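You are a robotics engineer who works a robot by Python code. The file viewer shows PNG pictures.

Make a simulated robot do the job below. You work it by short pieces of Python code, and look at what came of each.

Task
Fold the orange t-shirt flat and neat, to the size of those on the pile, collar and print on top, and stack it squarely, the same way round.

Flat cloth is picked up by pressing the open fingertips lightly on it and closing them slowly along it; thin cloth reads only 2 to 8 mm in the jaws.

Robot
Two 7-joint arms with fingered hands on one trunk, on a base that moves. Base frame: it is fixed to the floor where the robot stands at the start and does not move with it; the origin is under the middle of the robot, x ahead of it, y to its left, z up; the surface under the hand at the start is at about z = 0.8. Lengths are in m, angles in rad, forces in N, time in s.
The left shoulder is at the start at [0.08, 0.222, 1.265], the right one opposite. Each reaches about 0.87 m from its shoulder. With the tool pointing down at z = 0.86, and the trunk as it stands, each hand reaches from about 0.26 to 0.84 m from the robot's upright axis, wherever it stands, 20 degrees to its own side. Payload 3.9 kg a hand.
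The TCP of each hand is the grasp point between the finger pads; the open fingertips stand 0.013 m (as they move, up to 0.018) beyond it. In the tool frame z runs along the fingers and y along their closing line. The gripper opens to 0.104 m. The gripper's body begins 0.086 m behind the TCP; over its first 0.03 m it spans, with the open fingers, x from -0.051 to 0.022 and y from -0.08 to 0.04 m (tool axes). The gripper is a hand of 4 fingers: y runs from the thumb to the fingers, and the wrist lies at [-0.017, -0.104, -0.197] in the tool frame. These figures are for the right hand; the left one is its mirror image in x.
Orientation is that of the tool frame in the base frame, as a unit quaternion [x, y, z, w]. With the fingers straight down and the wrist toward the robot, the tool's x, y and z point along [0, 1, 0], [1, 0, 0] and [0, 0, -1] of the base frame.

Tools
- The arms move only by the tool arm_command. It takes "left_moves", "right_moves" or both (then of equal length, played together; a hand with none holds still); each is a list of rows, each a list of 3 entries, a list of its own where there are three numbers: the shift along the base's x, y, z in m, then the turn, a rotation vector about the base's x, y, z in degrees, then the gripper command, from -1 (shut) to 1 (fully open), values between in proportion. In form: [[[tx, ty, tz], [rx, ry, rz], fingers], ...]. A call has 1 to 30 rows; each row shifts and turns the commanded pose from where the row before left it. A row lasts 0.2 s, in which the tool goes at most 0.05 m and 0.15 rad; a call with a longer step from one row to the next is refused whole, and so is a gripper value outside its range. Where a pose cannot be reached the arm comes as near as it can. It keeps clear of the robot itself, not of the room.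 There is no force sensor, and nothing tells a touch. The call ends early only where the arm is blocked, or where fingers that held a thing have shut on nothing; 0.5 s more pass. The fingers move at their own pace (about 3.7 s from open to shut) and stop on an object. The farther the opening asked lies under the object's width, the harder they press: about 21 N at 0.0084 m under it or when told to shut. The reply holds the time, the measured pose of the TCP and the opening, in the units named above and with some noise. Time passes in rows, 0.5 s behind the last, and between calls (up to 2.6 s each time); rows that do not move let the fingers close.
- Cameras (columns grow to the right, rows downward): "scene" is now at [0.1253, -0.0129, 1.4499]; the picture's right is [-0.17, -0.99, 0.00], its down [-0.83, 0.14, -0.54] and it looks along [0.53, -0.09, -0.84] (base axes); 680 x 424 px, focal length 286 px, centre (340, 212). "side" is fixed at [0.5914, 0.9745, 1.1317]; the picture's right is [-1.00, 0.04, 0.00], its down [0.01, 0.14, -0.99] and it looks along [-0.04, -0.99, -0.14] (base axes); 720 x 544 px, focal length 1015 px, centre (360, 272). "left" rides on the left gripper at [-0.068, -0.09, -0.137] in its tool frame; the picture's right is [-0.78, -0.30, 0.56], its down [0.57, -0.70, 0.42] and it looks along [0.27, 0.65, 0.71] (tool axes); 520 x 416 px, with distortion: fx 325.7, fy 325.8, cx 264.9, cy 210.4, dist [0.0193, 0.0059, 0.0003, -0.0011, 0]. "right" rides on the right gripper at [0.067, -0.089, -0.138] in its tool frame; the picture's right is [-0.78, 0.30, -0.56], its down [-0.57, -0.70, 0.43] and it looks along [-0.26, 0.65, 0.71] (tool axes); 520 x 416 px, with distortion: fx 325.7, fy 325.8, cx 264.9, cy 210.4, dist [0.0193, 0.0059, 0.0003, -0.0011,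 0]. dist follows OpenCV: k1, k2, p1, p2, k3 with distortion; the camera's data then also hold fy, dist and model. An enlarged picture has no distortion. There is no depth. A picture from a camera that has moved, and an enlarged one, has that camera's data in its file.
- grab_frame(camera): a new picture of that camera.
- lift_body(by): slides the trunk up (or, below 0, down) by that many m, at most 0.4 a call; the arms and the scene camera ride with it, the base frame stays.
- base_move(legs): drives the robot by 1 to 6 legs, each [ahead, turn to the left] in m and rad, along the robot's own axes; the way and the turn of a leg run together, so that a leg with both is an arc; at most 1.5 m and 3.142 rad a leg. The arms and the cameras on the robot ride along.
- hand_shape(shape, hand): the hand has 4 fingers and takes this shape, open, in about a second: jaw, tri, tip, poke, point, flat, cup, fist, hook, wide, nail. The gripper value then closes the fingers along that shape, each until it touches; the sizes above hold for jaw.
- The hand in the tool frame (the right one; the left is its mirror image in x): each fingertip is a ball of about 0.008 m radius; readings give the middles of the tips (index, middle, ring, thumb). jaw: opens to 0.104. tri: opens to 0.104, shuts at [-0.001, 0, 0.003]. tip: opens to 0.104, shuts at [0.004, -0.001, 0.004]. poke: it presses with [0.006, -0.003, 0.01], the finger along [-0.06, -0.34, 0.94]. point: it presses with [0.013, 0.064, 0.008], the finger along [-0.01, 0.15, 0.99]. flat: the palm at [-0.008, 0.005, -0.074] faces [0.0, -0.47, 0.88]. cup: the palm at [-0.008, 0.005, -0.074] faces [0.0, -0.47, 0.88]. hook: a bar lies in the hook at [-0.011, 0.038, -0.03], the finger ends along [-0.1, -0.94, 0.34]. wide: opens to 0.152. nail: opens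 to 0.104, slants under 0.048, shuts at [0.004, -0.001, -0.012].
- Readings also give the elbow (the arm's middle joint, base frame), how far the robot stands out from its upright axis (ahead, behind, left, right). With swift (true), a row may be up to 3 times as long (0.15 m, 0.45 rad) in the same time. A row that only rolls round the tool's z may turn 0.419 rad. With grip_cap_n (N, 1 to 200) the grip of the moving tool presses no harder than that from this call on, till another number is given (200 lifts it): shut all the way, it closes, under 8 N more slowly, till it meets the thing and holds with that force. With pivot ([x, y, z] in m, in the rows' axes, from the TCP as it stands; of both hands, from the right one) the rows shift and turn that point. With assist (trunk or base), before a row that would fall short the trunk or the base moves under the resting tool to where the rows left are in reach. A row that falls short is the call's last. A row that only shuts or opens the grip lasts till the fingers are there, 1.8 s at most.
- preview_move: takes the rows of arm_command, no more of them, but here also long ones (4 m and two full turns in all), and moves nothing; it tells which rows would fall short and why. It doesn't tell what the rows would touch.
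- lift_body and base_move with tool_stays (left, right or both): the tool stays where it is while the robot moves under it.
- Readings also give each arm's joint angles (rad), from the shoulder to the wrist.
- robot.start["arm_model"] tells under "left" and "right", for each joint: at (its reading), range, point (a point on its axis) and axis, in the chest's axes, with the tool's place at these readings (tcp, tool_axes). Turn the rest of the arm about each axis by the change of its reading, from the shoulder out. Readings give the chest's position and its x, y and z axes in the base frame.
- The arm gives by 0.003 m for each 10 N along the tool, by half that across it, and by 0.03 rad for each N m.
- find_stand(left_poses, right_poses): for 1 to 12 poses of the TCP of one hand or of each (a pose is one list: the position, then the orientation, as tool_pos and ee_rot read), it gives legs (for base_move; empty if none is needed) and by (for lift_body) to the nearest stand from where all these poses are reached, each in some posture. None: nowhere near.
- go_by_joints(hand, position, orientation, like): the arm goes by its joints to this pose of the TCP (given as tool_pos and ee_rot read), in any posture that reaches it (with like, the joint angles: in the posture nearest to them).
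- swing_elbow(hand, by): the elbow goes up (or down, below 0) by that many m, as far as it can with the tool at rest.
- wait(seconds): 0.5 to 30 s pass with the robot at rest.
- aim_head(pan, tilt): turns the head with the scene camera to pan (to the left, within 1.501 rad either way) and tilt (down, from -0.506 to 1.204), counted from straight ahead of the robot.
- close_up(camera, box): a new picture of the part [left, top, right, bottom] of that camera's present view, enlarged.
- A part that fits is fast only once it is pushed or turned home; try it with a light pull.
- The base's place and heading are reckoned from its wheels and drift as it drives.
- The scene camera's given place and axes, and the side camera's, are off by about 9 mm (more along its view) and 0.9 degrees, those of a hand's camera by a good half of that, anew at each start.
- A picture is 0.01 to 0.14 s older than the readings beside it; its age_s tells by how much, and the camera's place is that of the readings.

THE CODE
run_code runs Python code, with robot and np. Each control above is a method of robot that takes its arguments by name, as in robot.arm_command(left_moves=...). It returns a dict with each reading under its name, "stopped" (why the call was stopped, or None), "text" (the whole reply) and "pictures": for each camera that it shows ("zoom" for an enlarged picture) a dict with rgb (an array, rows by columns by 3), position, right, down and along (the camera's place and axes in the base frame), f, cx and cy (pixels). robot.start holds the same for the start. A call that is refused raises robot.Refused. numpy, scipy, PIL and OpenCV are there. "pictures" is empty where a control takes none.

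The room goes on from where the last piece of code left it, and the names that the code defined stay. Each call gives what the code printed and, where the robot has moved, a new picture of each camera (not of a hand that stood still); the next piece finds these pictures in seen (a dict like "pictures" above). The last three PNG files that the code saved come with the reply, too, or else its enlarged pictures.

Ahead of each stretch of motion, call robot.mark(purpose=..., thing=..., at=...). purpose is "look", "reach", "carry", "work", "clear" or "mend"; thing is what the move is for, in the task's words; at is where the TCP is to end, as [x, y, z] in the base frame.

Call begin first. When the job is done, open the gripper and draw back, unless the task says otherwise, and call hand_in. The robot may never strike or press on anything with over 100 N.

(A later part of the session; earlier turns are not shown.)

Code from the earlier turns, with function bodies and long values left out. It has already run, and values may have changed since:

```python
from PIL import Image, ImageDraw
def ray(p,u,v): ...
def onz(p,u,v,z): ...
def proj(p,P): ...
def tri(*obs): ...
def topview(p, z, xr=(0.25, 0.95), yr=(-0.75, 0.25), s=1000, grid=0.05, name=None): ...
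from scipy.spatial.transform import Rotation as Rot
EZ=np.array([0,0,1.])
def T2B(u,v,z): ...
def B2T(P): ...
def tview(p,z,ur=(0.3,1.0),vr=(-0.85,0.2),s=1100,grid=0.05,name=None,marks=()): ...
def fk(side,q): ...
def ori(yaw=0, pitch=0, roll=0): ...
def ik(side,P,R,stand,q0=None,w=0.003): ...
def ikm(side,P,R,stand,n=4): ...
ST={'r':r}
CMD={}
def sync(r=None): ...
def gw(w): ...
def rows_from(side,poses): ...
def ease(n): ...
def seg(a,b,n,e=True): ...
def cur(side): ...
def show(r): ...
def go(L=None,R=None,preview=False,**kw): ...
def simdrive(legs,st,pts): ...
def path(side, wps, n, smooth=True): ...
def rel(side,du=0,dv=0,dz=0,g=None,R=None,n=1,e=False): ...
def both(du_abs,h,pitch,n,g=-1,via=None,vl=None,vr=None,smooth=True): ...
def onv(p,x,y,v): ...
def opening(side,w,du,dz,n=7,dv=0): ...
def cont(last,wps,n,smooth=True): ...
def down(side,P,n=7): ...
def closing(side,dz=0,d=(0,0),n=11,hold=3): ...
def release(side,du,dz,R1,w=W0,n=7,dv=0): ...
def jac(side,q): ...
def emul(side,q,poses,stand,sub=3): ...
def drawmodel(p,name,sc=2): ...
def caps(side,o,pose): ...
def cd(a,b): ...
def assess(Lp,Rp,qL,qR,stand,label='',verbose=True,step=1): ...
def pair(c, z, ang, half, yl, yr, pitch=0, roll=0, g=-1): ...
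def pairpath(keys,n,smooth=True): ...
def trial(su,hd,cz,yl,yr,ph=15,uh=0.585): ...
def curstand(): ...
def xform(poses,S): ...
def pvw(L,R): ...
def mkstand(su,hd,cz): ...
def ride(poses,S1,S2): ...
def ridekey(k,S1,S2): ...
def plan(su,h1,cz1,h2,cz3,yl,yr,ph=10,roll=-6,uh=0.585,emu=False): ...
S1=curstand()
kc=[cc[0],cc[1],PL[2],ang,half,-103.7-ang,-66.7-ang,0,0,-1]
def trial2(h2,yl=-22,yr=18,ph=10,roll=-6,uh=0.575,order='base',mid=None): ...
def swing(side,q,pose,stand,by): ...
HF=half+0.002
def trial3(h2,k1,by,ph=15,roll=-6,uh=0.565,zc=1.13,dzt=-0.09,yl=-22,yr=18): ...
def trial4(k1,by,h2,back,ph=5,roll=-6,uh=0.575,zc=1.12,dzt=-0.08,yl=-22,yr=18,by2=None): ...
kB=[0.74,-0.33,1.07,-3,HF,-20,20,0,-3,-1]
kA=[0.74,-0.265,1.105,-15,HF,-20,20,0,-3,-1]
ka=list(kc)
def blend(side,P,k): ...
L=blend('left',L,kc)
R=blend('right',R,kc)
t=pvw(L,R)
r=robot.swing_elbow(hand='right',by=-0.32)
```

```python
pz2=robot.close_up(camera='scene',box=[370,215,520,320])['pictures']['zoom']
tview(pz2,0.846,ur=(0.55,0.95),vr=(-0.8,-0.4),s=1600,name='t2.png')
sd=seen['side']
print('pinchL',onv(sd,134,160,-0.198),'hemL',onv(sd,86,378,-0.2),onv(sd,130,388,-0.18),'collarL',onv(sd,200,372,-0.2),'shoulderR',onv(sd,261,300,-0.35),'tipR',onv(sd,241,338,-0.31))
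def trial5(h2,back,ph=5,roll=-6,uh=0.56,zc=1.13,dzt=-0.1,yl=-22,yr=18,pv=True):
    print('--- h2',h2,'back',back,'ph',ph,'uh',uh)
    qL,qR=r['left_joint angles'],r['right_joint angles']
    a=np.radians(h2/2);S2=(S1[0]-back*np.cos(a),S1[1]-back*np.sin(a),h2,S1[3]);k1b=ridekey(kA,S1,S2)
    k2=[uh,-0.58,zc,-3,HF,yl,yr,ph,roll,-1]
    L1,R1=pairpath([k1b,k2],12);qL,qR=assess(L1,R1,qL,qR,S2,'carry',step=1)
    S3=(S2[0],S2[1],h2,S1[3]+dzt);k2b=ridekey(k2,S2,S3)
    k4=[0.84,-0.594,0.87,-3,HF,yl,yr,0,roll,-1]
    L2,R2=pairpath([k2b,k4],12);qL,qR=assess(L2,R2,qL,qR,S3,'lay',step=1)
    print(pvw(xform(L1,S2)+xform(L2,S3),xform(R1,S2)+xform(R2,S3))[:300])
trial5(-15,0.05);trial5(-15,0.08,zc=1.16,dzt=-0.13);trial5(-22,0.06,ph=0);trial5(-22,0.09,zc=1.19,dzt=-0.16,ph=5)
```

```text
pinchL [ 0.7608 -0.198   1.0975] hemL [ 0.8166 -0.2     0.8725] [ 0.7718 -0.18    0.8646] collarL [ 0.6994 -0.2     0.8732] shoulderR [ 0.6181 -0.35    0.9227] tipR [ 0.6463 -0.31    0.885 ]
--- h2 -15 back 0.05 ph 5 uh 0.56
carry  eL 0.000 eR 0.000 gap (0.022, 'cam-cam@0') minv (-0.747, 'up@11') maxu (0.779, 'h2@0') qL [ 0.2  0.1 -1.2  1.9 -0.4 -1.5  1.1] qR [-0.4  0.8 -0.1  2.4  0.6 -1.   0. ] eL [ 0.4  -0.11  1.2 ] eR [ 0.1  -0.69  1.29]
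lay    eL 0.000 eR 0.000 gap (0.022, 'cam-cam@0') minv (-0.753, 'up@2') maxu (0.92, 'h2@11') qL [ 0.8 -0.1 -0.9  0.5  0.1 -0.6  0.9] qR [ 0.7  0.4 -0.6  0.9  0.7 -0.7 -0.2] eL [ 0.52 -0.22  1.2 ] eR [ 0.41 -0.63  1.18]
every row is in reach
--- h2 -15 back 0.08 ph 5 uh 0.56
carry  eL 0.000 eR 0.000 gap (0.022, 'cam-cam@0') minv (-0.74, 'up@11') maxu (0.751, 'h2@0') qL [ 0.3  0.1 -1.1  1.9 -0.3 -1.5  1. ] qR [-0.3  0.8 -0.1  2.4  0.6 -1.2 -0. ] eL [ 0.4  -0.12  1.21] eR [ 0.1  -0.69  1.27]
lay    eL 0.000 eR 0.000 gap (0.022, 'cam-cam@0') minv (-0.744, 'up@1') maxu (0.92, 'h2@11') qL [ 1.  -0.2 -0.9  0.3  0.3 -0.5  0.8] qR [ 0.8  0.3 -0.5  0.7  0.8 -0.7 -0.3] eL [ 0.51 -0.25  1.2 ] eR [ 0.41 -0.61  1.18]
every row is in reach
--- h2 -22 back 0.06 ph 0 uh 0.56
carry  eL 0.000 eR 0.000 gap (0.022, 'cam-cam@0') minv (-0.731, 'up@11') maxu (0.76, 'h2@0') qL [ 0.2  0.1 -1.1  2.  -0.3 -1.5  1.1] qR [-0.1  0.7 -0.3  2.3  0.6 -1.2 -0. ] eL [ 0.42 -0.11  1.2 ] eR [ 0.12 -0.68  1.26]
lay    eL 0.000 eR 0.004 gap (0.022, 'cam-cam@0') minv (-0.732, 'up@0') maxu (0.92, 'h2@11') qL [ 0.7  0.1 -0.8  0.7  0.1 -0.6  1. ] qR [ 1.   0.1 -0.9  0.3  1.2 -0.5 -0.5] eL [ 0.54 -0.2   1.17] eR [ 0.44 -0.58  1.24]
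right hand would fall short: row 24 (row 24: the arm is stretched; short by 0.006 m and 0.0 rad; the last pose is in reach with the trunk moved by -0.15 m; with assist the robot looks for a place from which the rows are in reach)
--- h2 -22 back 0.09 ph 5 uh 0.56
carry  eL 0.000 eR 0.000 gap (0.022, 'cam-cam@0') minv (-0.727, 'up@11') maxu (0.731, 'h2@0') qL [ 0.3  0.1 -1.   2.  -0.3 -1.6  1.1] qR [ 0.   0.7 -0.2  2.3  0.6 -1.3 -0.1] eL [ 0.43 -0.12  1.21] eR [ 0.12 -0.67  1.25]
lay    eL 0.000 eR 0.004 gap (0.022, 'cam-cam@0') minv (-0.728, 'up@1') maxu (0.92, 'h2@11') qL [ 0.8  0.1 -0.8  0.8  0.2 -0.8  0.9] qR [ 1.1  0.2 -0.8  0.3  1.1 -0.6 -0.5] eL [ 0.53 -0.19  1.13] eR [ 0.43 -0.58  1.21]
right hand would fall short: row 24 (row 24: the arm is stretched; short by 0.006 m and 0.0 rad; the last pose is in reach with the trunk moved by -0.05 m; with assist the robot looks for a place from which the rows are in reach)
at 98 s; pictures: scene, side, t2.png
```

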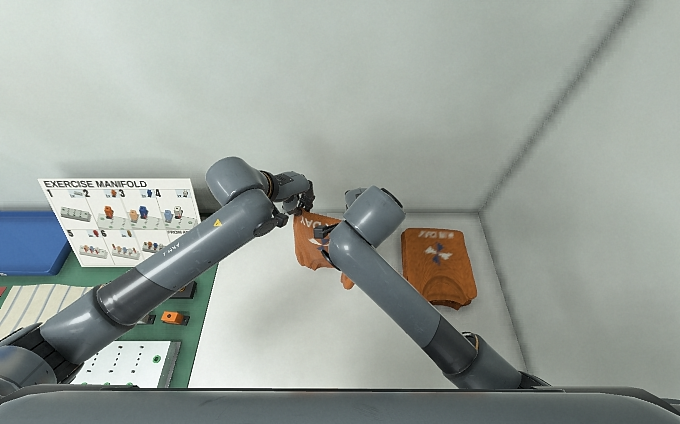

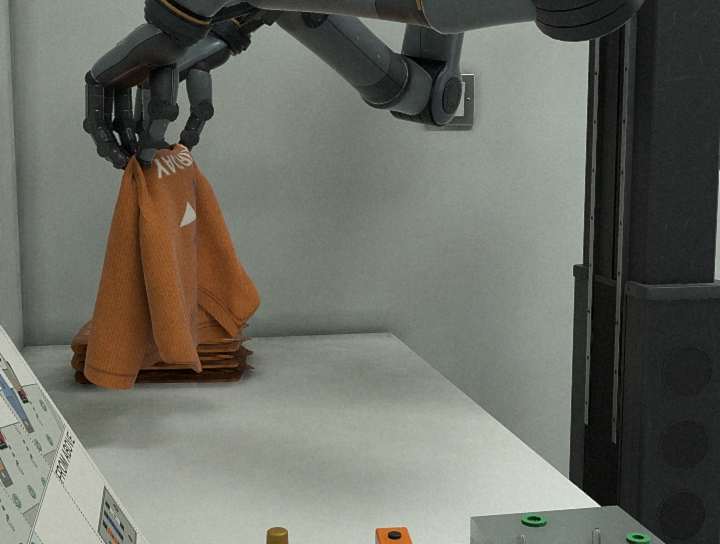

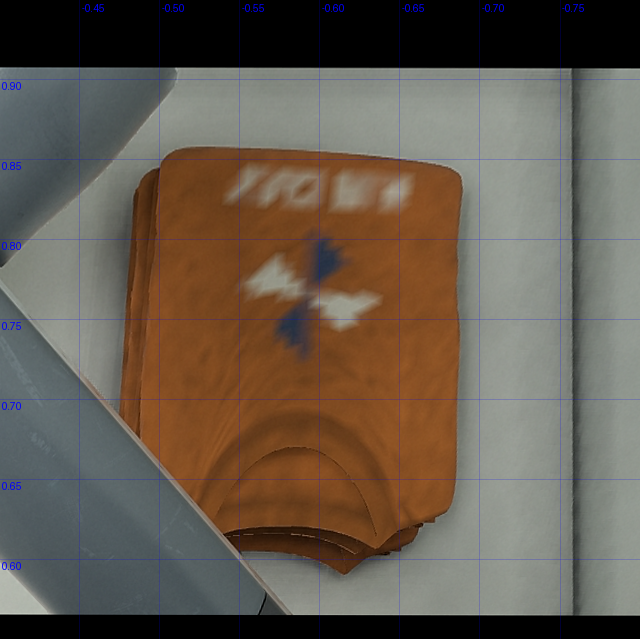

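```python
def trial6(h2,back,via,ph=3,roll=-6,uh=0.56,zc=1.14,dzt=-0.105,yl=-22,yr=18):
    print('--- h2',h2,'back',back,'via',via,'ph',ph,'uh',uh)
    qL,qR=r['left_joint angles'],r['right_joint angles']
    a=np.radians(h2/2);S2=(S1[0]-back*np.cos(a),S1[1]-back*np.sin(a),h2,S1[3]);k1b=ridekey(kA,S1,S2)
    k2=[uh,-0.58,zc,-3,HF,yl,yr,ph,roll,-1];km=list(k2);km[:2]=via[:2];km[3]=via[2]
    L1,R1=pairpath([k1b,km,k2],14);qL,qR=assess(L1,R1,qL,qR,S2,'carry',step=1)
    S3=(S2[0],S2[1],h2,S1[3]+dzt);k2b=ridekey(k2,S2,S3)
    k4=[0.84,-0.594,0.87,-3,HF,yl,yr,0,roll,-1]
    L2,R2=pairpath([k2b,k4],12);qL,qR=assess(L2,R2,qL,qR,S3,'lay',step=1)
    print(pvw(xform(L1,S2)+xform(L2,S3),xform(R1,S2)+xform(R2,S3))[:300])
trial6(-17,0.05,(0.68,-0.56,-3));trial6(-17,0.05,(0.66,-0.55,-25));trial6(-17,0.05,(0.58,-0.42,-3));trial6(-17,0.05,(0.68,-0.56,-3),ph=-5,roll=-10)
```

```text
--- h2 -17 back 0.05 via (0.68, -0.56, -3) ph 3 uh 0.56
carry  eL 0.000 eR 0.000 gap (0.022, 'cam-cam@0') minv (-0.733, 'up@10') maxu (0.782, 'h2@0') qL [ 0.2  0.1 -1.2  1.9 -0.4 -1.5  1.1] qR [-0.3  0.7 -0.1  2.4  0.6 -1.2 -0. ] eL [ 0.42 -0.11  1.2 ] eR [ 0.11 -0.67  1.27]
lay    eL 0.000 eR 0.000 gap (0.022, 'cam-cam@0') minv (-0.734, 'up@2') maxu (0.92, 'h2@11') qL [ 0.8 -0.  -0.9  0.6  0.1 -0.6  1. ] qR [ 0.7  0.3 -0.5  0.8  0.7 -0.7 -0.3] eL [ 0.53 -0.21  1.18] eR [ 0.41 -0.62  1.18]
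every row is in reach
--- h2 -17 back 0.05 via (0.66, -0.55, -25) ph 3 uh 0.56
carry  eL 0.000 eR 0.000 gap (0.022, 'cam-cam@0') minv (-0.733, 'up@13') maxu (0.782, 'h2@0') qL [ 0.2  0.1 -1.2  1.9 -0.4 -1.5  1.1] qR [-0.3  0.7 -0.2  2.4  0.6 -1.2 -0. ] eL [ 0.42 -0.11  1.2 ] eR [ 0.11 -0.68  1.27]
lay    eL 0.000 eR 0.000 gap (0.022, 'cam-cam@0') minv (-0.737, 'up@1') maxu (0.92, 'h2@11') qL [ 0.8 -0.  -0.9  0.6  0.1 -0.6  1. ] qR [ 0.7  0.3 -0.5  0.8  0.7 -0.7 -0.3] eL [ 0.53 -0.21  1.18] eR [ 0.41 -0.62  1.18]
every row is in reach
--- h2 -17 back 0.05 via (0.58, -0.42, -3) ph 3 uh 0.56
carry  eL 0.000 eR 0.000 gap (0.022, 'cam-cam@0') minv (-0.742, 'up@13') maxu (0.774, 'h2@0') qL [ 0.2  0.1 -1.1  1.9 -0.4 -1.5  1. ] qR [-0.3  0.8 -0.2  2.4  0.6 -1.1 -0. ] eL [ 0.41 -0.12  1.2 ] eR [ 0.11 -0.69  1.28]
lay    eL 0.000 eR 0.000 gap (0.022, 'cam-cam@0') minv (-0.746, 'up@1') maxu (0.92, 'h2@11') qL [ 0.8 -0.1 -0.8  0.6  0.1 -0.6  0.9] qR [ 0.7  0.3 -0.6  0.8  0.7 -0.7 -0.3] eL [ 0.53 -0.21  1.18] eR [ 0.41 -0.62  1.18]
every row is in reach
--- h2 -17 back 0.05 via (0.68, -0.56, -3) ph -5 uh 0.56
carry  eL 0.000 eR 0.000 gap (0.022, 'cam-cam@0') minv (-0.727, 'up@10') maxu (0.783, 'h2@0') qL [ 0.2  0.1 -1.1  2.  -0.2 -1.5  1.1] qR [-0.2  0.7 -0.2  2.4  0.5 -1.4 -0.1] eL [ 0.43 -0.1   1.2 ] eR [ 0.15 -0.67  1.25]
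lay    eL 0.000 eR 0.000 gap (0.023, 'cam-cam@0') minv (-0.726, 'up@0') maxu (0.921, 'h2@11') qL [ 0.7  0.  -0.9  0.7  0.1 -0.6  1. ] qR [ 0.7  0.3 -0.5  0.8  0.6 -0.7 -0.3] eL [ 0.53 -0.19  1.17] eR [ 0.41 -0.61  1.18]
every row is in reach
at 98 s; pictures: scene, side
```

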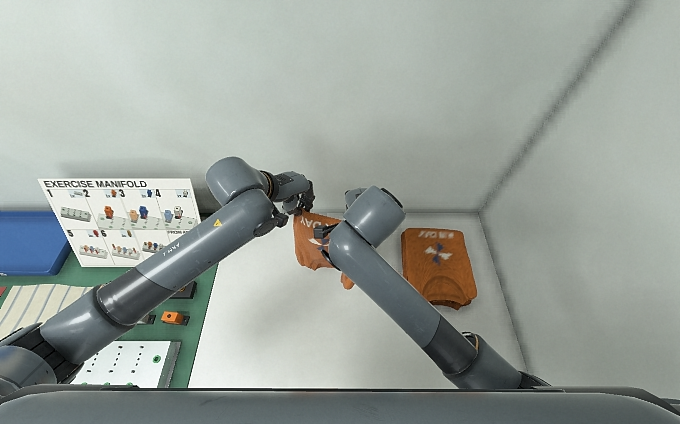

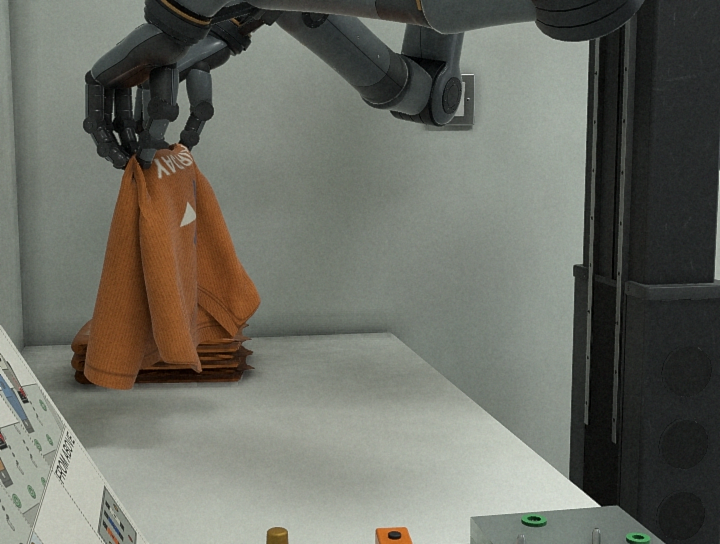

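```python
r=robot.base_move(legs=[[-0.055,float(np.radians(-17))]]);ST['r']=r;sync();show(r);S2=curstand();print(S2)
def curkey(yl,yr,pitch,roll):
    PL=B2T(CMD['left'][0]);PR=B2T(CMD['right'][0]);cc=(PL+PR)/2;dd=PL-PR
    return [cc[0],cc[1],PL[2],np.degrees(np.arctan2(dd[1],dd[0]))-90,np.hypot(*dd[:2])/2,yl,yr,pitch,roll,-1]
k1=curkey(-20,20,0,-3);print(np.round(k1,3))
k2=[0.558,-0.579,1.14,-3,HF,-20,19,-3,-7,-1];km=list(k2);km[:2]=(0.65,-0.55)
L,R=pairpath([k1,km,k2],14);L=blend('left',L,k1);R=blend('right',R,k1)
print(pvw(L,R));assess(L,R,r['left_joint angles'],r['right_joint angles'],S2,'carry')
```

```text
t 100.2 stopped None base [0.2511, -0.2407, -0.125] chest z 1.4824
left T [ 0.7084 -0.3351  1.105 ] err [0. 0. 0.] rot [0. 0. 0.] w 0.0039 elb [0.47 0.05 1.26]
   q [0.211, 0.707, -0.695, 2.094, 0.51, -1.075, 0.353] tipz [1.1016 1.101  1.1035 1.1042] tips [[-0.0085, 0.0094, 0.004], [0.011, 0.0102, 0.0036], [0.0293, 0.0046, 0.0001], [0.002, -0.0054, 0.0006]]
right T [ 0.6354 -0.453   1.1091] err [0. 0. 0.] rot [0. 0. 0.] w 0.0059 elb [ 0.23 -0.56  1.2 ]
   q [0.042, 0.223, -0.773, 2.046, -0.253, -1.47, 0.698] tipz [1.1046 1.1063 1.1108 1.108 ] tips [[0.0078, 0.0118, 0.0039], [-0.0116, 0.0114, 0.0031], [-0.0298, 0.0061, -0.0005], [-0.0002, -0.0041, 0.0012]]
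(np.float64(0.2084157106679515), np.float64(-0.2784790684176689), np.float64(-16.561972439135292), 1.4824)
[  0.672  -0.394   1.105 -31.785   0.069 -20.     20.      0.     -3.
  -1.   ]
offset [ 0. -0.  0.] [0.  0.  0.1]
offset [ 0.  -0.  -0.2] [0.3 0.1 0.3]
every row is in reach
carry  eL 0.000 eR 0.000 gap (0.021, 'cam-cam@10') minv (-0.731, 'up@11') maxu (0.776, 'h2@0') qL [ 0.3  0.1 -1.1  1.9 -0.2 -1.6  1.1] qR [-0.2  0.7 -0.2  2.4  0.6 -1.4 -0.1] eL [ 0.43 -0.11  1.21] eR [ 0.13 -0.67  1.25]
at 100 s; pictures: scene, right, left, side
```

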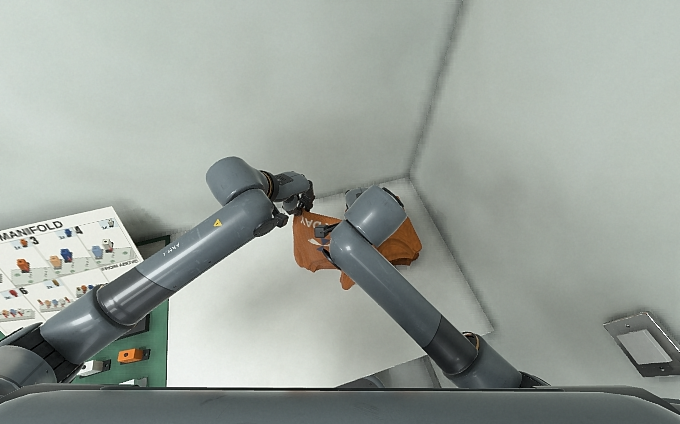

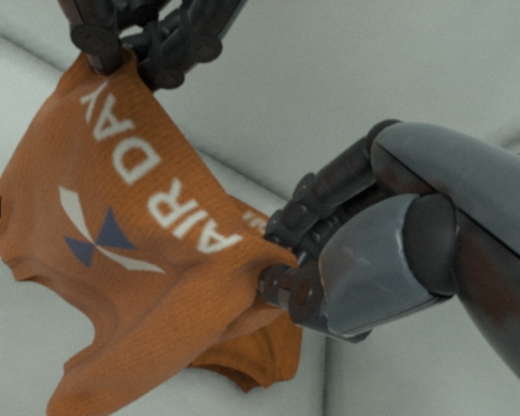

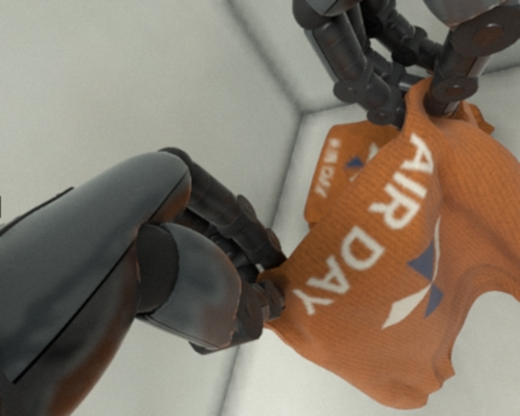

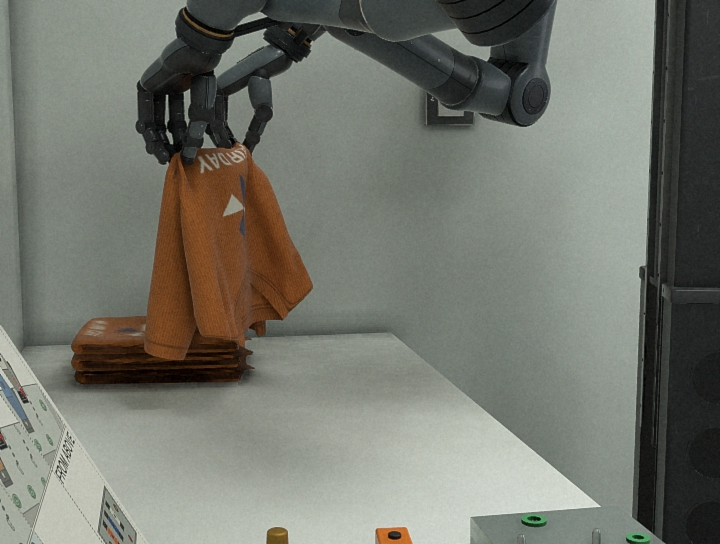

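```python
sc=seen['scene'];print('table corners',B2T(onz(sc,409,176,0.797)).round(3),B2T(onz(sc,492,331,0.797)).round(3))
r=go(L,R)
a=robot.close_up(camera='side',box=[40,90,440,420])
```

```text
table corners [ 0.953 -0.784  0.797] [ 0.356 -0.776  0.797]
t 105.4 stopped None base [0.2511, -0.2407, -0.126] chest z 1.4827
left T [ 0.5622 -0.5099  1.1394] err [ 0.5 -0.3 -0.6] rot [-0.   0.1 -0. ] w 0.0039 elb [ 0.47 -0.1   1.22]
   q [0.417, 0.204, -1.196, 1.972, -0.112, -1.581, 1.288] tipz [1.1365 1.1343 1.1353 1.138 ] tips [[-0.0085, 0.0094, 0.004], [0.011, 0.0102, 0.0036], [0.0299, 0.0041, 0.0001], [0.003, -0.0046, 0.001]]
right T [ 0.554  -0.6489  1.1441] err [-0.4 -0.5 -0.2] rot [-0.2  0.3 -0. ] w 0.0059 elb [ 0.13 -0.67  1.25]
   q [-0.195, 0.67, -0.161, 2.353, 0.593, -1.361, -0.072] tipz [1.1387 1.1411 1.147  1.1439] tips [[0.008, 0.0111, 0.0036], [-0.0116, 0.0114, 0.0031], [-0.0298, 0.0061, -0.0005], [0.0013, -0.004, 0.0005]]
at 106 s; pictures: scene, right, left, side, 183_zoom.png
```

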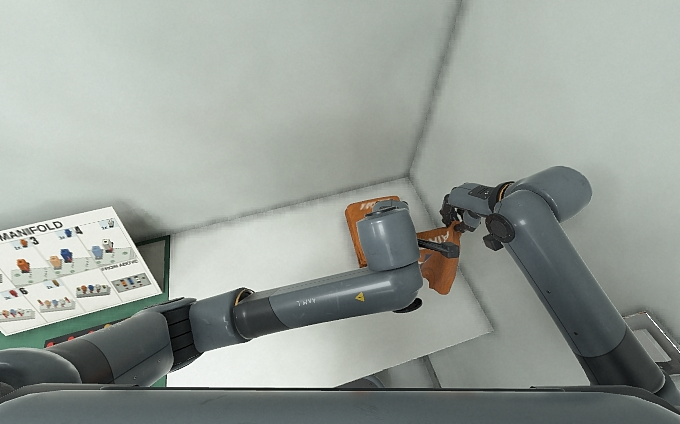

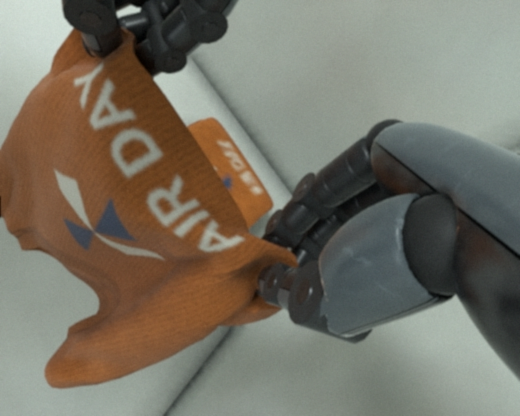

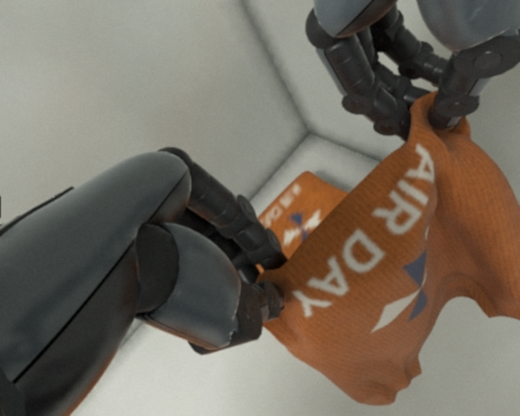

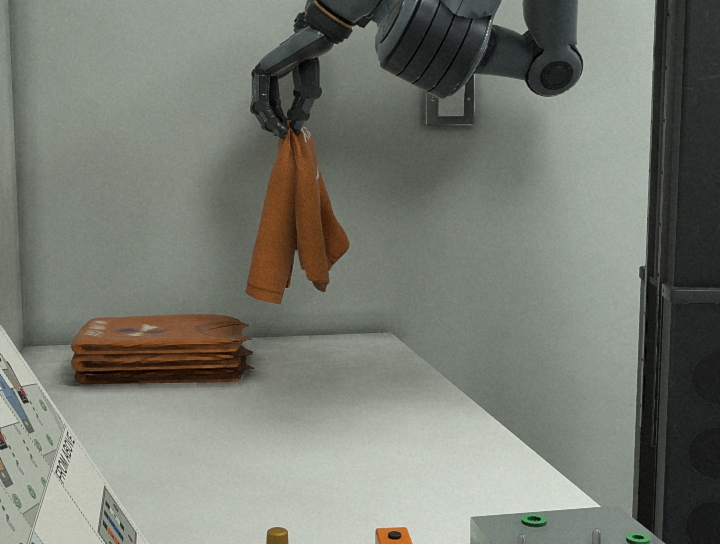

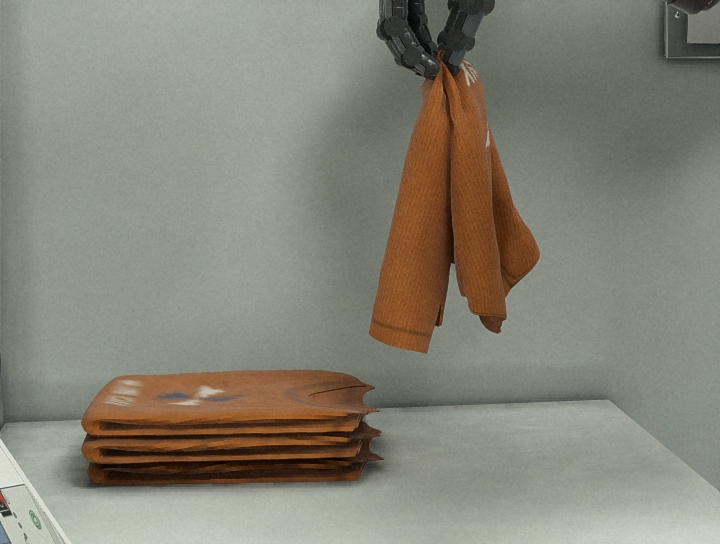

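```python
sd=seen['side'];print('hem front',onv(sd,247,293,-0.52),'hem rear',onv(sd,281,303,-0.49),'collar',onv(sd,323,291,-0.53),'pile tip',onv(sd,251,338,-0.527))
c0=ST['r']['chest position'][2]
r=robot.lift_body(by=-0.085);ST['r']=r
dz=r['chest position'][2]-c0
for s in('left','right'):CMD[s]=(CMD[s][0]+EZ*dz,CMD[s][1])
show(r)
a=robot.close_up(camera='side',box=[50,180,390,420])
```

```text
hem front [ 0.6198 -0.52    0.9038] hem rear [ 0.5766 -0.49    0.8935] collar [ 0.512  -0.53    0.9015] pile tip [ 0.6147 -0.527   0.8389]
t 108.7 stopped None base [0.2511, -0.2407, -0.126] chest z 1.3974
left T [ 0.5616 -0.5106  1.0558] err [ 0.  -1.   1.1] rot [-0.   0.1 -0. ] w 0.0039 elb [ 0.47 -0.1   1.14]
   q [0.421, 0.204, -1.196, 1.974, -0.108, -1.583, 1.292] tipz [1.0523 1.0507 1.0517 1.0544] tips [[-0.0085, 0.0093, 0.0046], [0.011, 0.0102, 0.0036], [0.0299, 0.0041, 0.0001], [0.003, -0.0046, 0.001]]
right T [ 0.5542 -0.6492  1.0601] err [-0.2 -0.8  1.1] rot [-0.2  0.1 -0.1] w 0.0059 elb [ 0.13 -0.67  1.17]
   q [-0.194, 0.677, -0.162, 2.353, 0.597, -1.36, -0.066] tipz [1.0547 1.0571 1.063  1.0598] tips [[0.008, 0.0111, 0.0036], [-0.0116, 0.0114, 0.0031], [-0.0298, 0.0061, -0.0005], [0.0013, -0.004, 0.0005]]
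at 109 s; pictures: scene, right, left, side, 186_zoom.png
```

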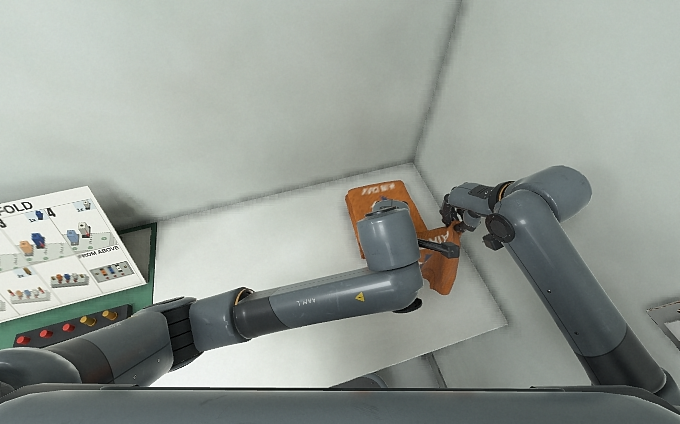

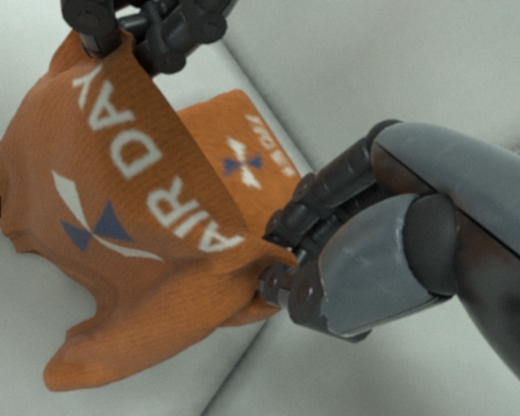

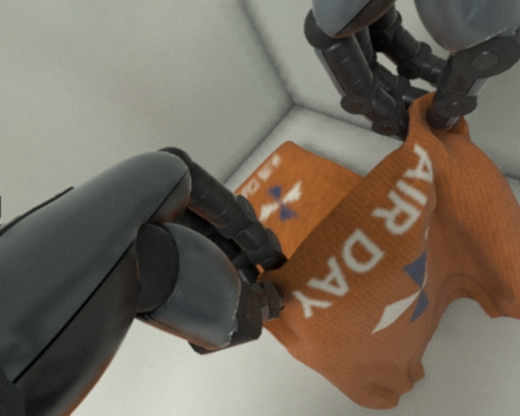

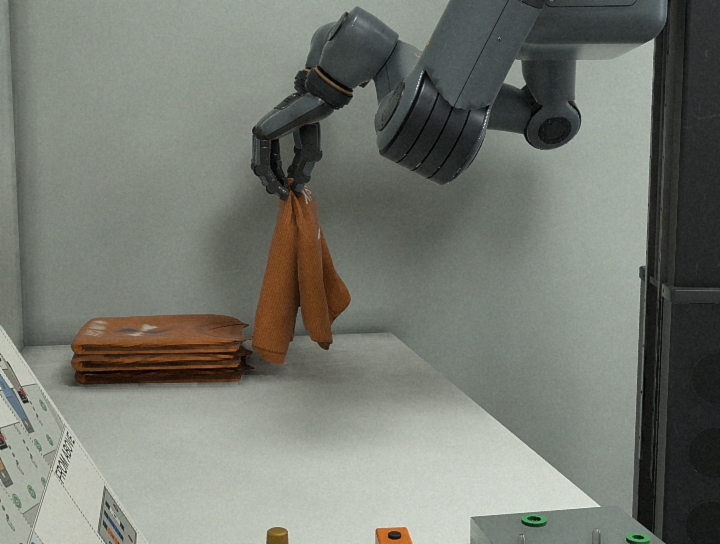

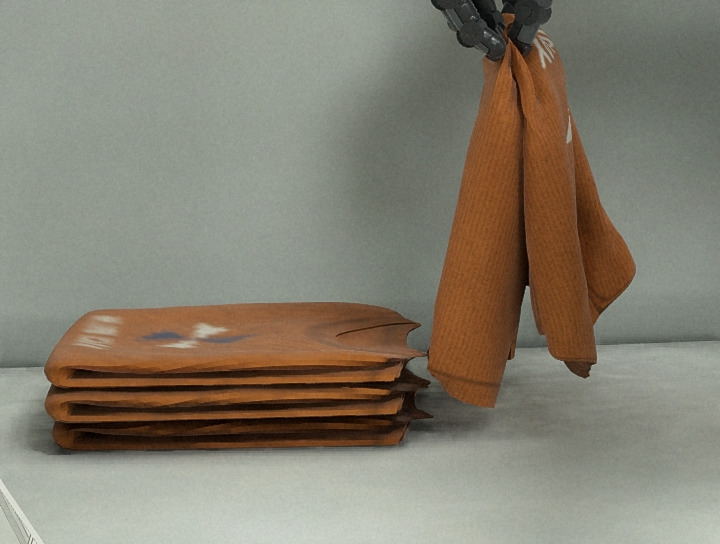

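```python
pz3=robot.close_up(camera='scene',box=[330,160,470,270])['pictures']['zoom']
tview(pz3,0.846,ur=(0.55,0.95),vr=(-0.8,-0.4),s=1400,name='t2.png')
S3=curstand()
k2=curkey(-20,19,-3,-7)
def key(u,z,pitch,dv=0):return [u,-0.577-(u-0.558)*0.05+dv,z,-3,HF,-20,19,pitch,-7,-1]
L,R=pairpath([k2,key(0.64,1.05,-3),key(0.705,1.0,-5)],9);L=blend('left',L,k2);R=blend('right',R,k2)
L2,R2=pairpath([key(0.705,1.0,-5),key(0.78,0.93,-6),key(0.838,0.872,-6)],10)
print(pvw(L+L2,R+R2));assess(L+L2,R+R2,r['left_joint angles'],r['right_joint angles'],S3,'lay')
```

```text
offset [-0. -0.  0.] [-0.  0.  0.]
offset [0. 0. 0.] [-0.  0.  0.]
every row is in reach
lay    eL 0.002 eR 0.002 gap (0.021, 'cam-cam@0') minv (-0.736, 'up@3') maxu (0.926, 'h2@18') qL [ 1.  -0.1 -1.2  0.3  0.7 -0.5  0.9] qR [ 1.   0.2 -0.7  0.3  1.  -0.7 -0.5] eL [ 0.53 -0.25  1.24] eR [ 0.47 -0.58  1.25]
at 110 s; pictures: scene, side, t2.png
```

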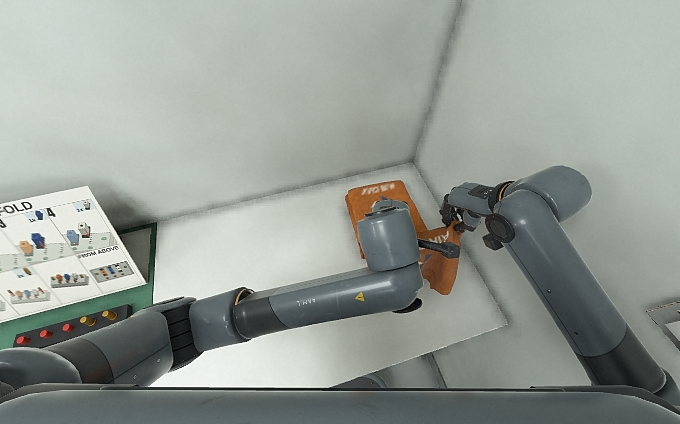

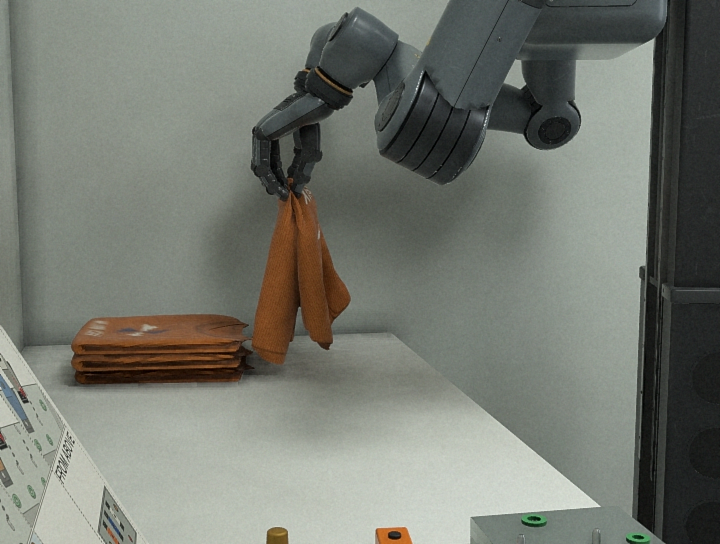

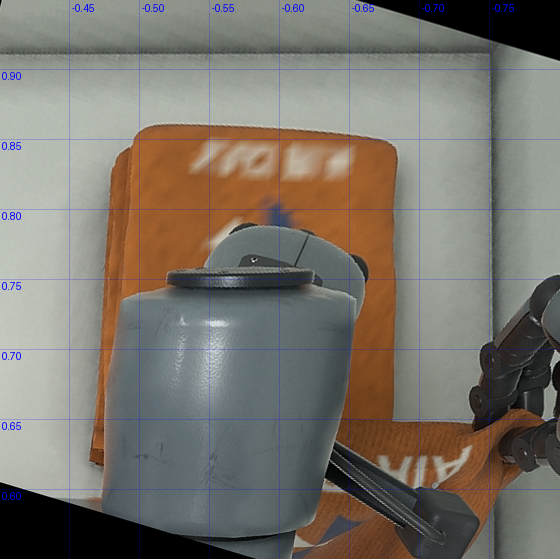

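```python
L,R=pairpath([k2,key(0.64,1.05,-3,0.005),key(0.72,1.005,-5,0.005)],10);L=blend('left',L,k2);R=blend('right',R,k2)
r=go(L,R)
a=robot.close_up(camera='side',box=[40,200,340,420])
```

```text
offset [-0. -0.  0.] [-0.  0.  0.]
offset [0. 0. 0.] [-0.  0.  0.]
t 112.7 stopped None base [0.2511, -0.2407, -0.126] chest z 1.3975
left T [ 0.7236 -0.5109  1.0054] err [-0.1 -0.3  0.4] rot [ 0.1 -0.2 -0.3] w 0.0039 elb [ 0.52 -0.11  1.17]
   q [0.579, 0.241, -0.97, 1.571, 0.154, -1.234, 1.103] tipz [1.0017 1.0006 1.0009 1.0042] tips [[-0.0085, 0.0093, 0.0046], [0.0108, 0.0088, 0.003], [0.0299, 0.0041, 0.0001], [0.003, -0.0046, 0.001]]
right T [ 0.7156 -0.6493  1.0095] err [-0.8  0.2  0.2] rot [-0.1 -0.1 -0.1] w 0.0059 elb [ 0.29 -0.67  1.17]
   q [0.326, 0.534, -0.396, 1.721, 0.578, -1.257, -0.075] tipz [1.0039 1.0061 1.0119 1.0094] tips [[0.008, 0.0111, 0.0036], [-0.0116, 0.0114, 0.0031], [-0.0298, 0.0061, -0.0005], [0.0013, -0.004, 0.0005]]
at 113 s; pictures: scene, right, left, side, 192_zoom.png
```

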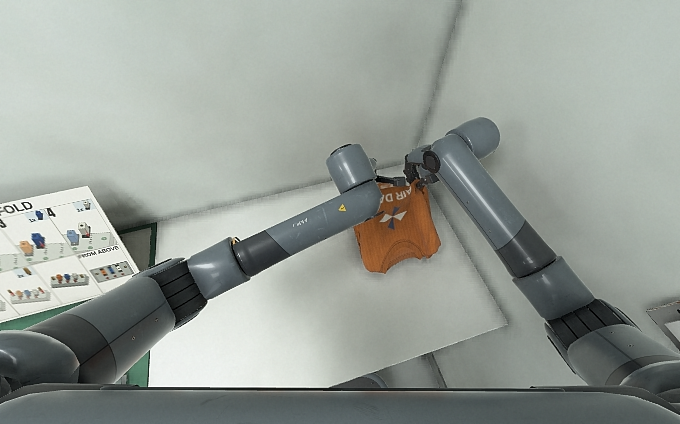

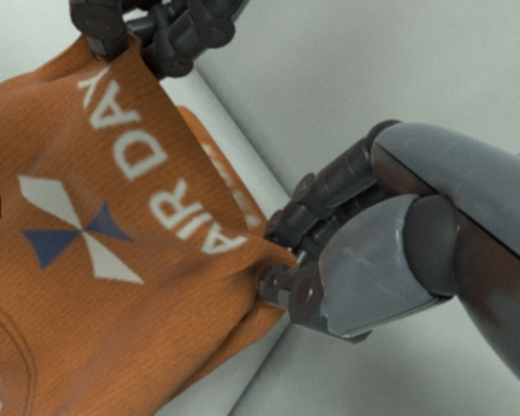

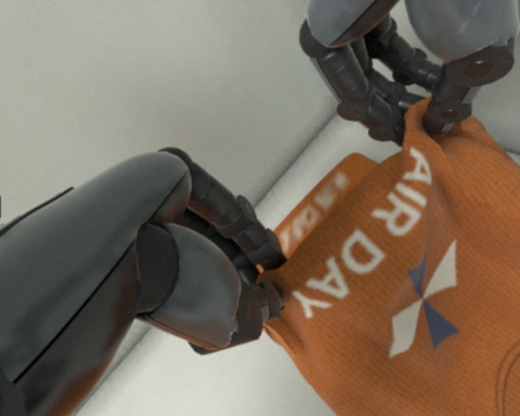

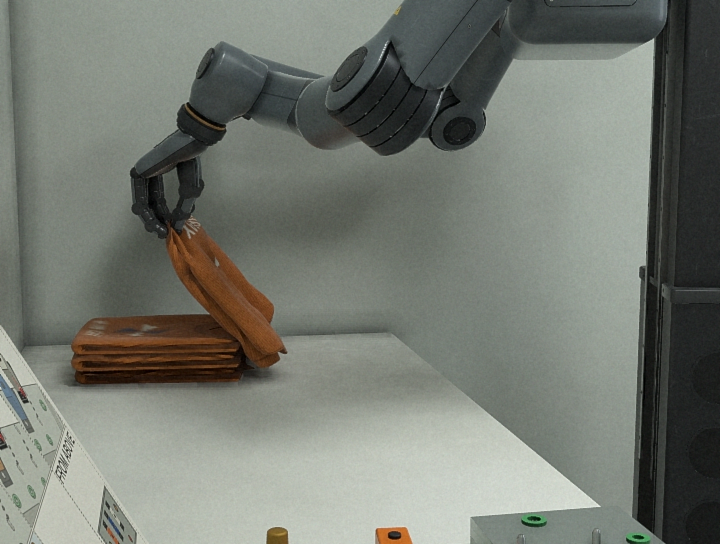

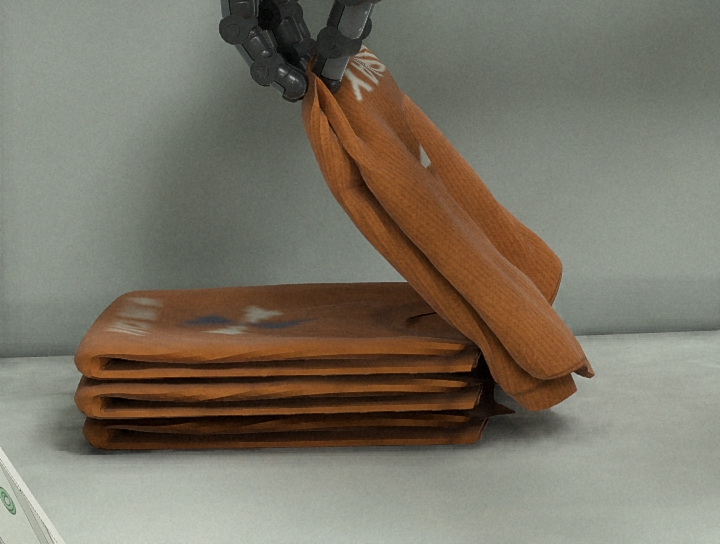

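```python
k=curkey(-20,19,-5,-7)
L,R=pairpath([k,key(0.795,0.965,-6,0.005)],6);L=blend('left',L,k);R=blend('right',R,k)
t=pvw(L,R);print(t)
if t.startswith('every'):
    r=go(L,R)
    c0=r['chest position'][2]
    r=robot.lift_body(by=-0.05);ST['r']=r
    dz=r['chest position'][2]-c0
    for s in('left','right'):CMD[s]=(CMD[s][0]+EZ*dz,CMD[s][1])
    show(r)
    a=robot.close_up(camera='side',box=[30,220,300,420])['pictures']['zoom'];Image.fromarray(a['rgb']).save('s.png')
    pz3=robot.close_up(camera='scene',box=[320,140,480,280])['pictures']['zoom']
    tview(pz3,0.86,ur=(0.55,0.95),vr=(-0.8,-0.4),s=1400,name='t2.png')
```

```text
offset [0. 0. 0.] [-0.  0.  0.]
offset [ 0. -0.  0.] [-0.  0.  0.]
every row is in reach
t 115.7 stopped None base [0.2511, -0.2407, -0.126] chest z 1.3979
left T [ 0.7989 -0.515   0.9658] err [ 0.3 -0.6  0.8] rot [ 0.1 -0.3  0.1] w 0.0039 elb [ 0.54 -0.14  1.19]
   q [0.716, 0.185, -0.946, 1.204, 0.281, -1.007, 1.021] tipz [0.962  0.9608 0.9611 0.9646] tips [[-0.0085, 0.0093, 0.0046], [0.0108, 0.0088, 0.003], [0.0299, 0.0041, 0.0001], [0.003, -0.0046, 0.001]]
right T [ 0.7909 -0.6536  0.9703] err [-0.5 -0.4  1. ] rot [-0.1  0.   0.1] w 0.0059 elb [ 0.37 -0.65  1.19]
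   q [0.572, 0.419, -0.473, 1.269, 0.618, -1.103, -0.162] tipz [0.9645 0.9666 0.9724 0.9703] tips [[0.008, 0.0111, 0.0036], [-0.0116, 0.0114, 0.0031], [-0.0298, 0.0061, -0.0005], [0.0013, -0.004, 0.0005]]
t 116.9 stopped None base [0.2511, -0.2407, -0.126] chest z 1.3468
left T [ 0.799  -0.5151  0.9159] err [ 0.4 -0.7  2. ] rot [ 0.1 -0.3  0.1] w 0.0039 elb [ 0.55 -0.14  1.14]
   q [0.719, 0.19, -0.951, 1.206, 0.284, -1.007, 1.026] tipz [0.9121 0.9109 0.9112 0.9147] tips [[-0.0085, 0.0093, 0.0046], [0.0108, 0.0088, 0.003], [0.0299, 0.0041, 0.0001], [0.003, -0.0046, 0.001]]
right T [ 0.791  -0.6541  0.9207] err [-0.4 -0.8  2.5] rot [-0.1 -0.2  0.2] w 0.0059 elb [ 0.37 -0.65  1.14]
   q [0.571, 0.417, -0.468, 1.272, 0.614, -1.105, -0.162] tipz [0.915  0.917  0.9228 0.9206] tips [[0.008, 0.0111, 0.0036], [-0.0116, 0.0114, 0.0031], [-0.0298, 0.0061, -0.0005], [0.0013, -0.004, 0.0005]]
at 117 s; pictures: scene, right, left, side, s.png, t2.png
```

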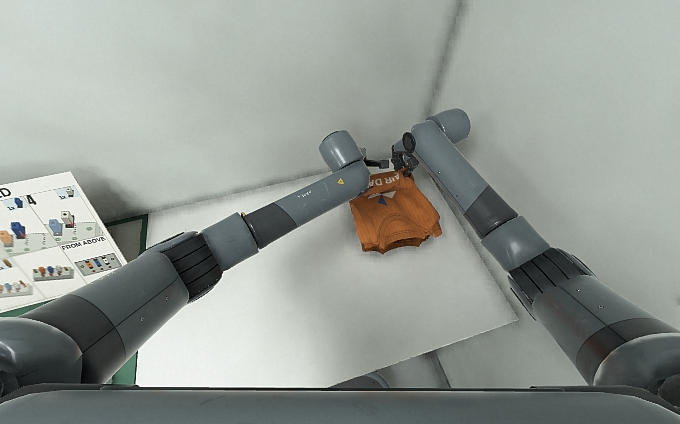

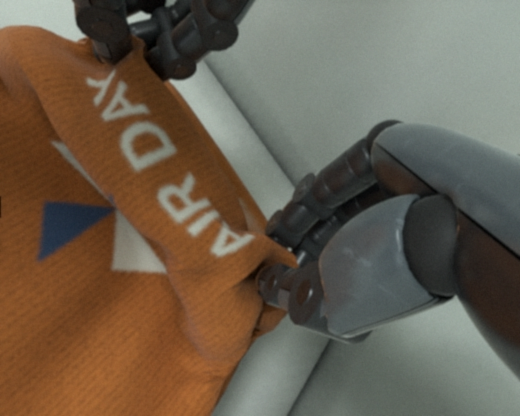

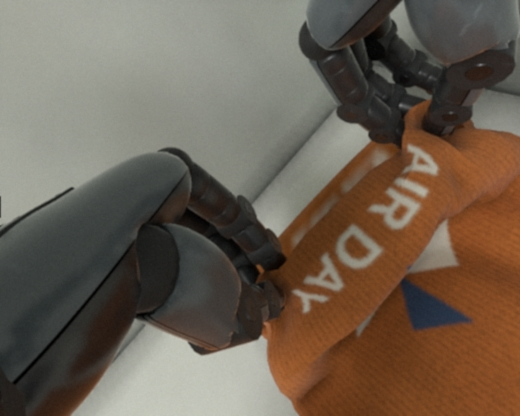

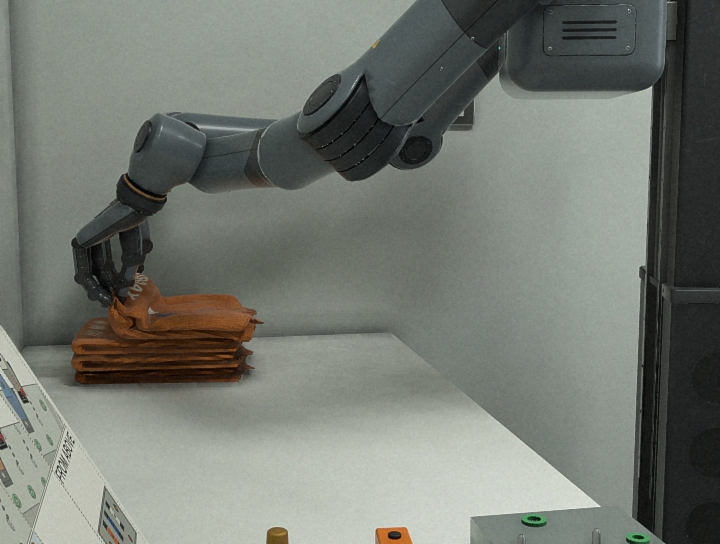

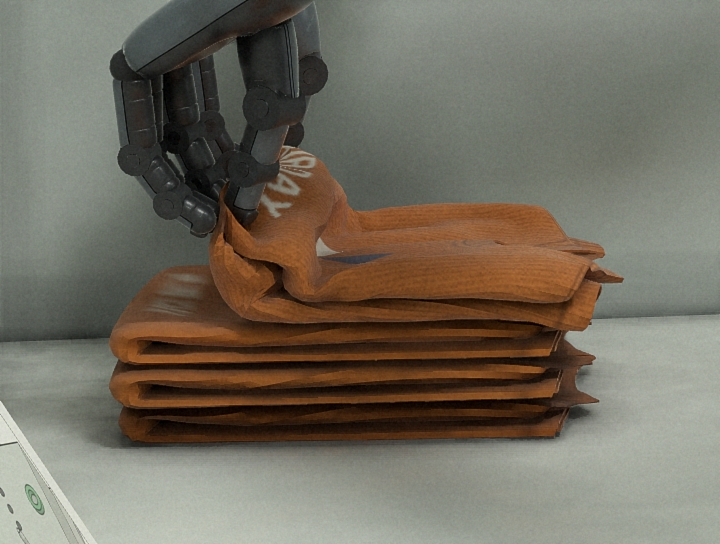

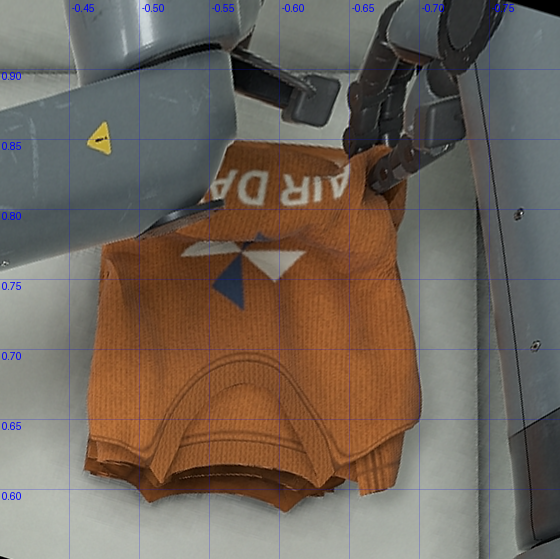

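```python
k=curkey(-20,19,-6,-7);print(np.round(k,3))
L,R=pairpath([k,key(0.83,0.91,-9,0.001),key(0.843,0.882,-10,0.0)],8);L=blend('left',L,k);R=blend('right',R,k)
t=pvw(L,R);print(t);assess(L,R,r['left_joint angles'],r['right_joint angles'],curstand(),'lay')
def look(zt=0.87):
    a=robot.close_up(camera='side',box=[30,240,290,410])['pictures']['zoom'];Image.fromarray(a['rgb']).save('s.png')
    p=robot.close_up(camera='scene',box=[320,140,480,280])['pictures']['zoom']
    tview(p,zt,ur=(0.55,0.95),vr=(-0.8,-0.4),s=1600,name='t2.png');return a,p
if t.startswith('every'):
    r=go(L,R);a,p=look()
```

```text
[  0.795  -0.584   0.914  -3.      0.07  -20.     19.     -6.     -7.
  -1.   ]
offset [0. 0. 0.] [-0. -0. -0.]
offset [0. 0. 0.] [-0. -0. -0.]
every row is in reach
lay    eL 0.000 eR 0.000 gap (0.021, 'cam-cam@0') minv (-0.725, 'wr@6') maxu (0.936, 'h2@7') qL [ 0.9  0.  -0.9  0.7  0.5 -0.8  0.8] qR [ 0.9  0.3 -0.5  0.6  0.8 -0.9 -0.3] eL [ 0.56 -0.2   1.18] eR [ 0.45 -0.61  1.19]
t 119.5 stopped None base [0.2511, -0.2407, -0.126] chest z 1.3468
left T [ 0.8466 -0.523   0.8847] err [-0.1 -1.2  2.7] rot [ 0.  -0.4 -0.1] w 0.0039 elb [ 0.56 -0.2   1.18]
   q [0.904, 0.042, -0.93, 0.731, 0.513, -0.813, 0.846] tipz [0.8806 0.8789 0.8791 0.8837] tips [[-0.0085, 0.0093, 0.0046], [0.0108, 0.0088, 0.003], [0.0299, 0.0041, 0.0001], [0.003, -0.0046, 0.001]]
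right T [ 0.8388 -0.6613  0.8892] err [-0.6 -0.6  2.9] rot [-0.3 -0.  -0.1] w 0.0059 elb [ 0.45 -0.61  1.19]
   q [0.883, 0.269, -0.527, 0.665, 0.749, -0.956, -0.325] tipz [0.8829 0.8846 0.8903 0.8894] tips [[0.008, 0.0111, 0.0036], [-0.0116, 0.0114, 0.0031], [-0.0298, 0.0061, -0.0005], [0.0013, -0.004, 0.0005]]
at 120 s; pictures: scene, right, left, side, s.png, t2.png
```

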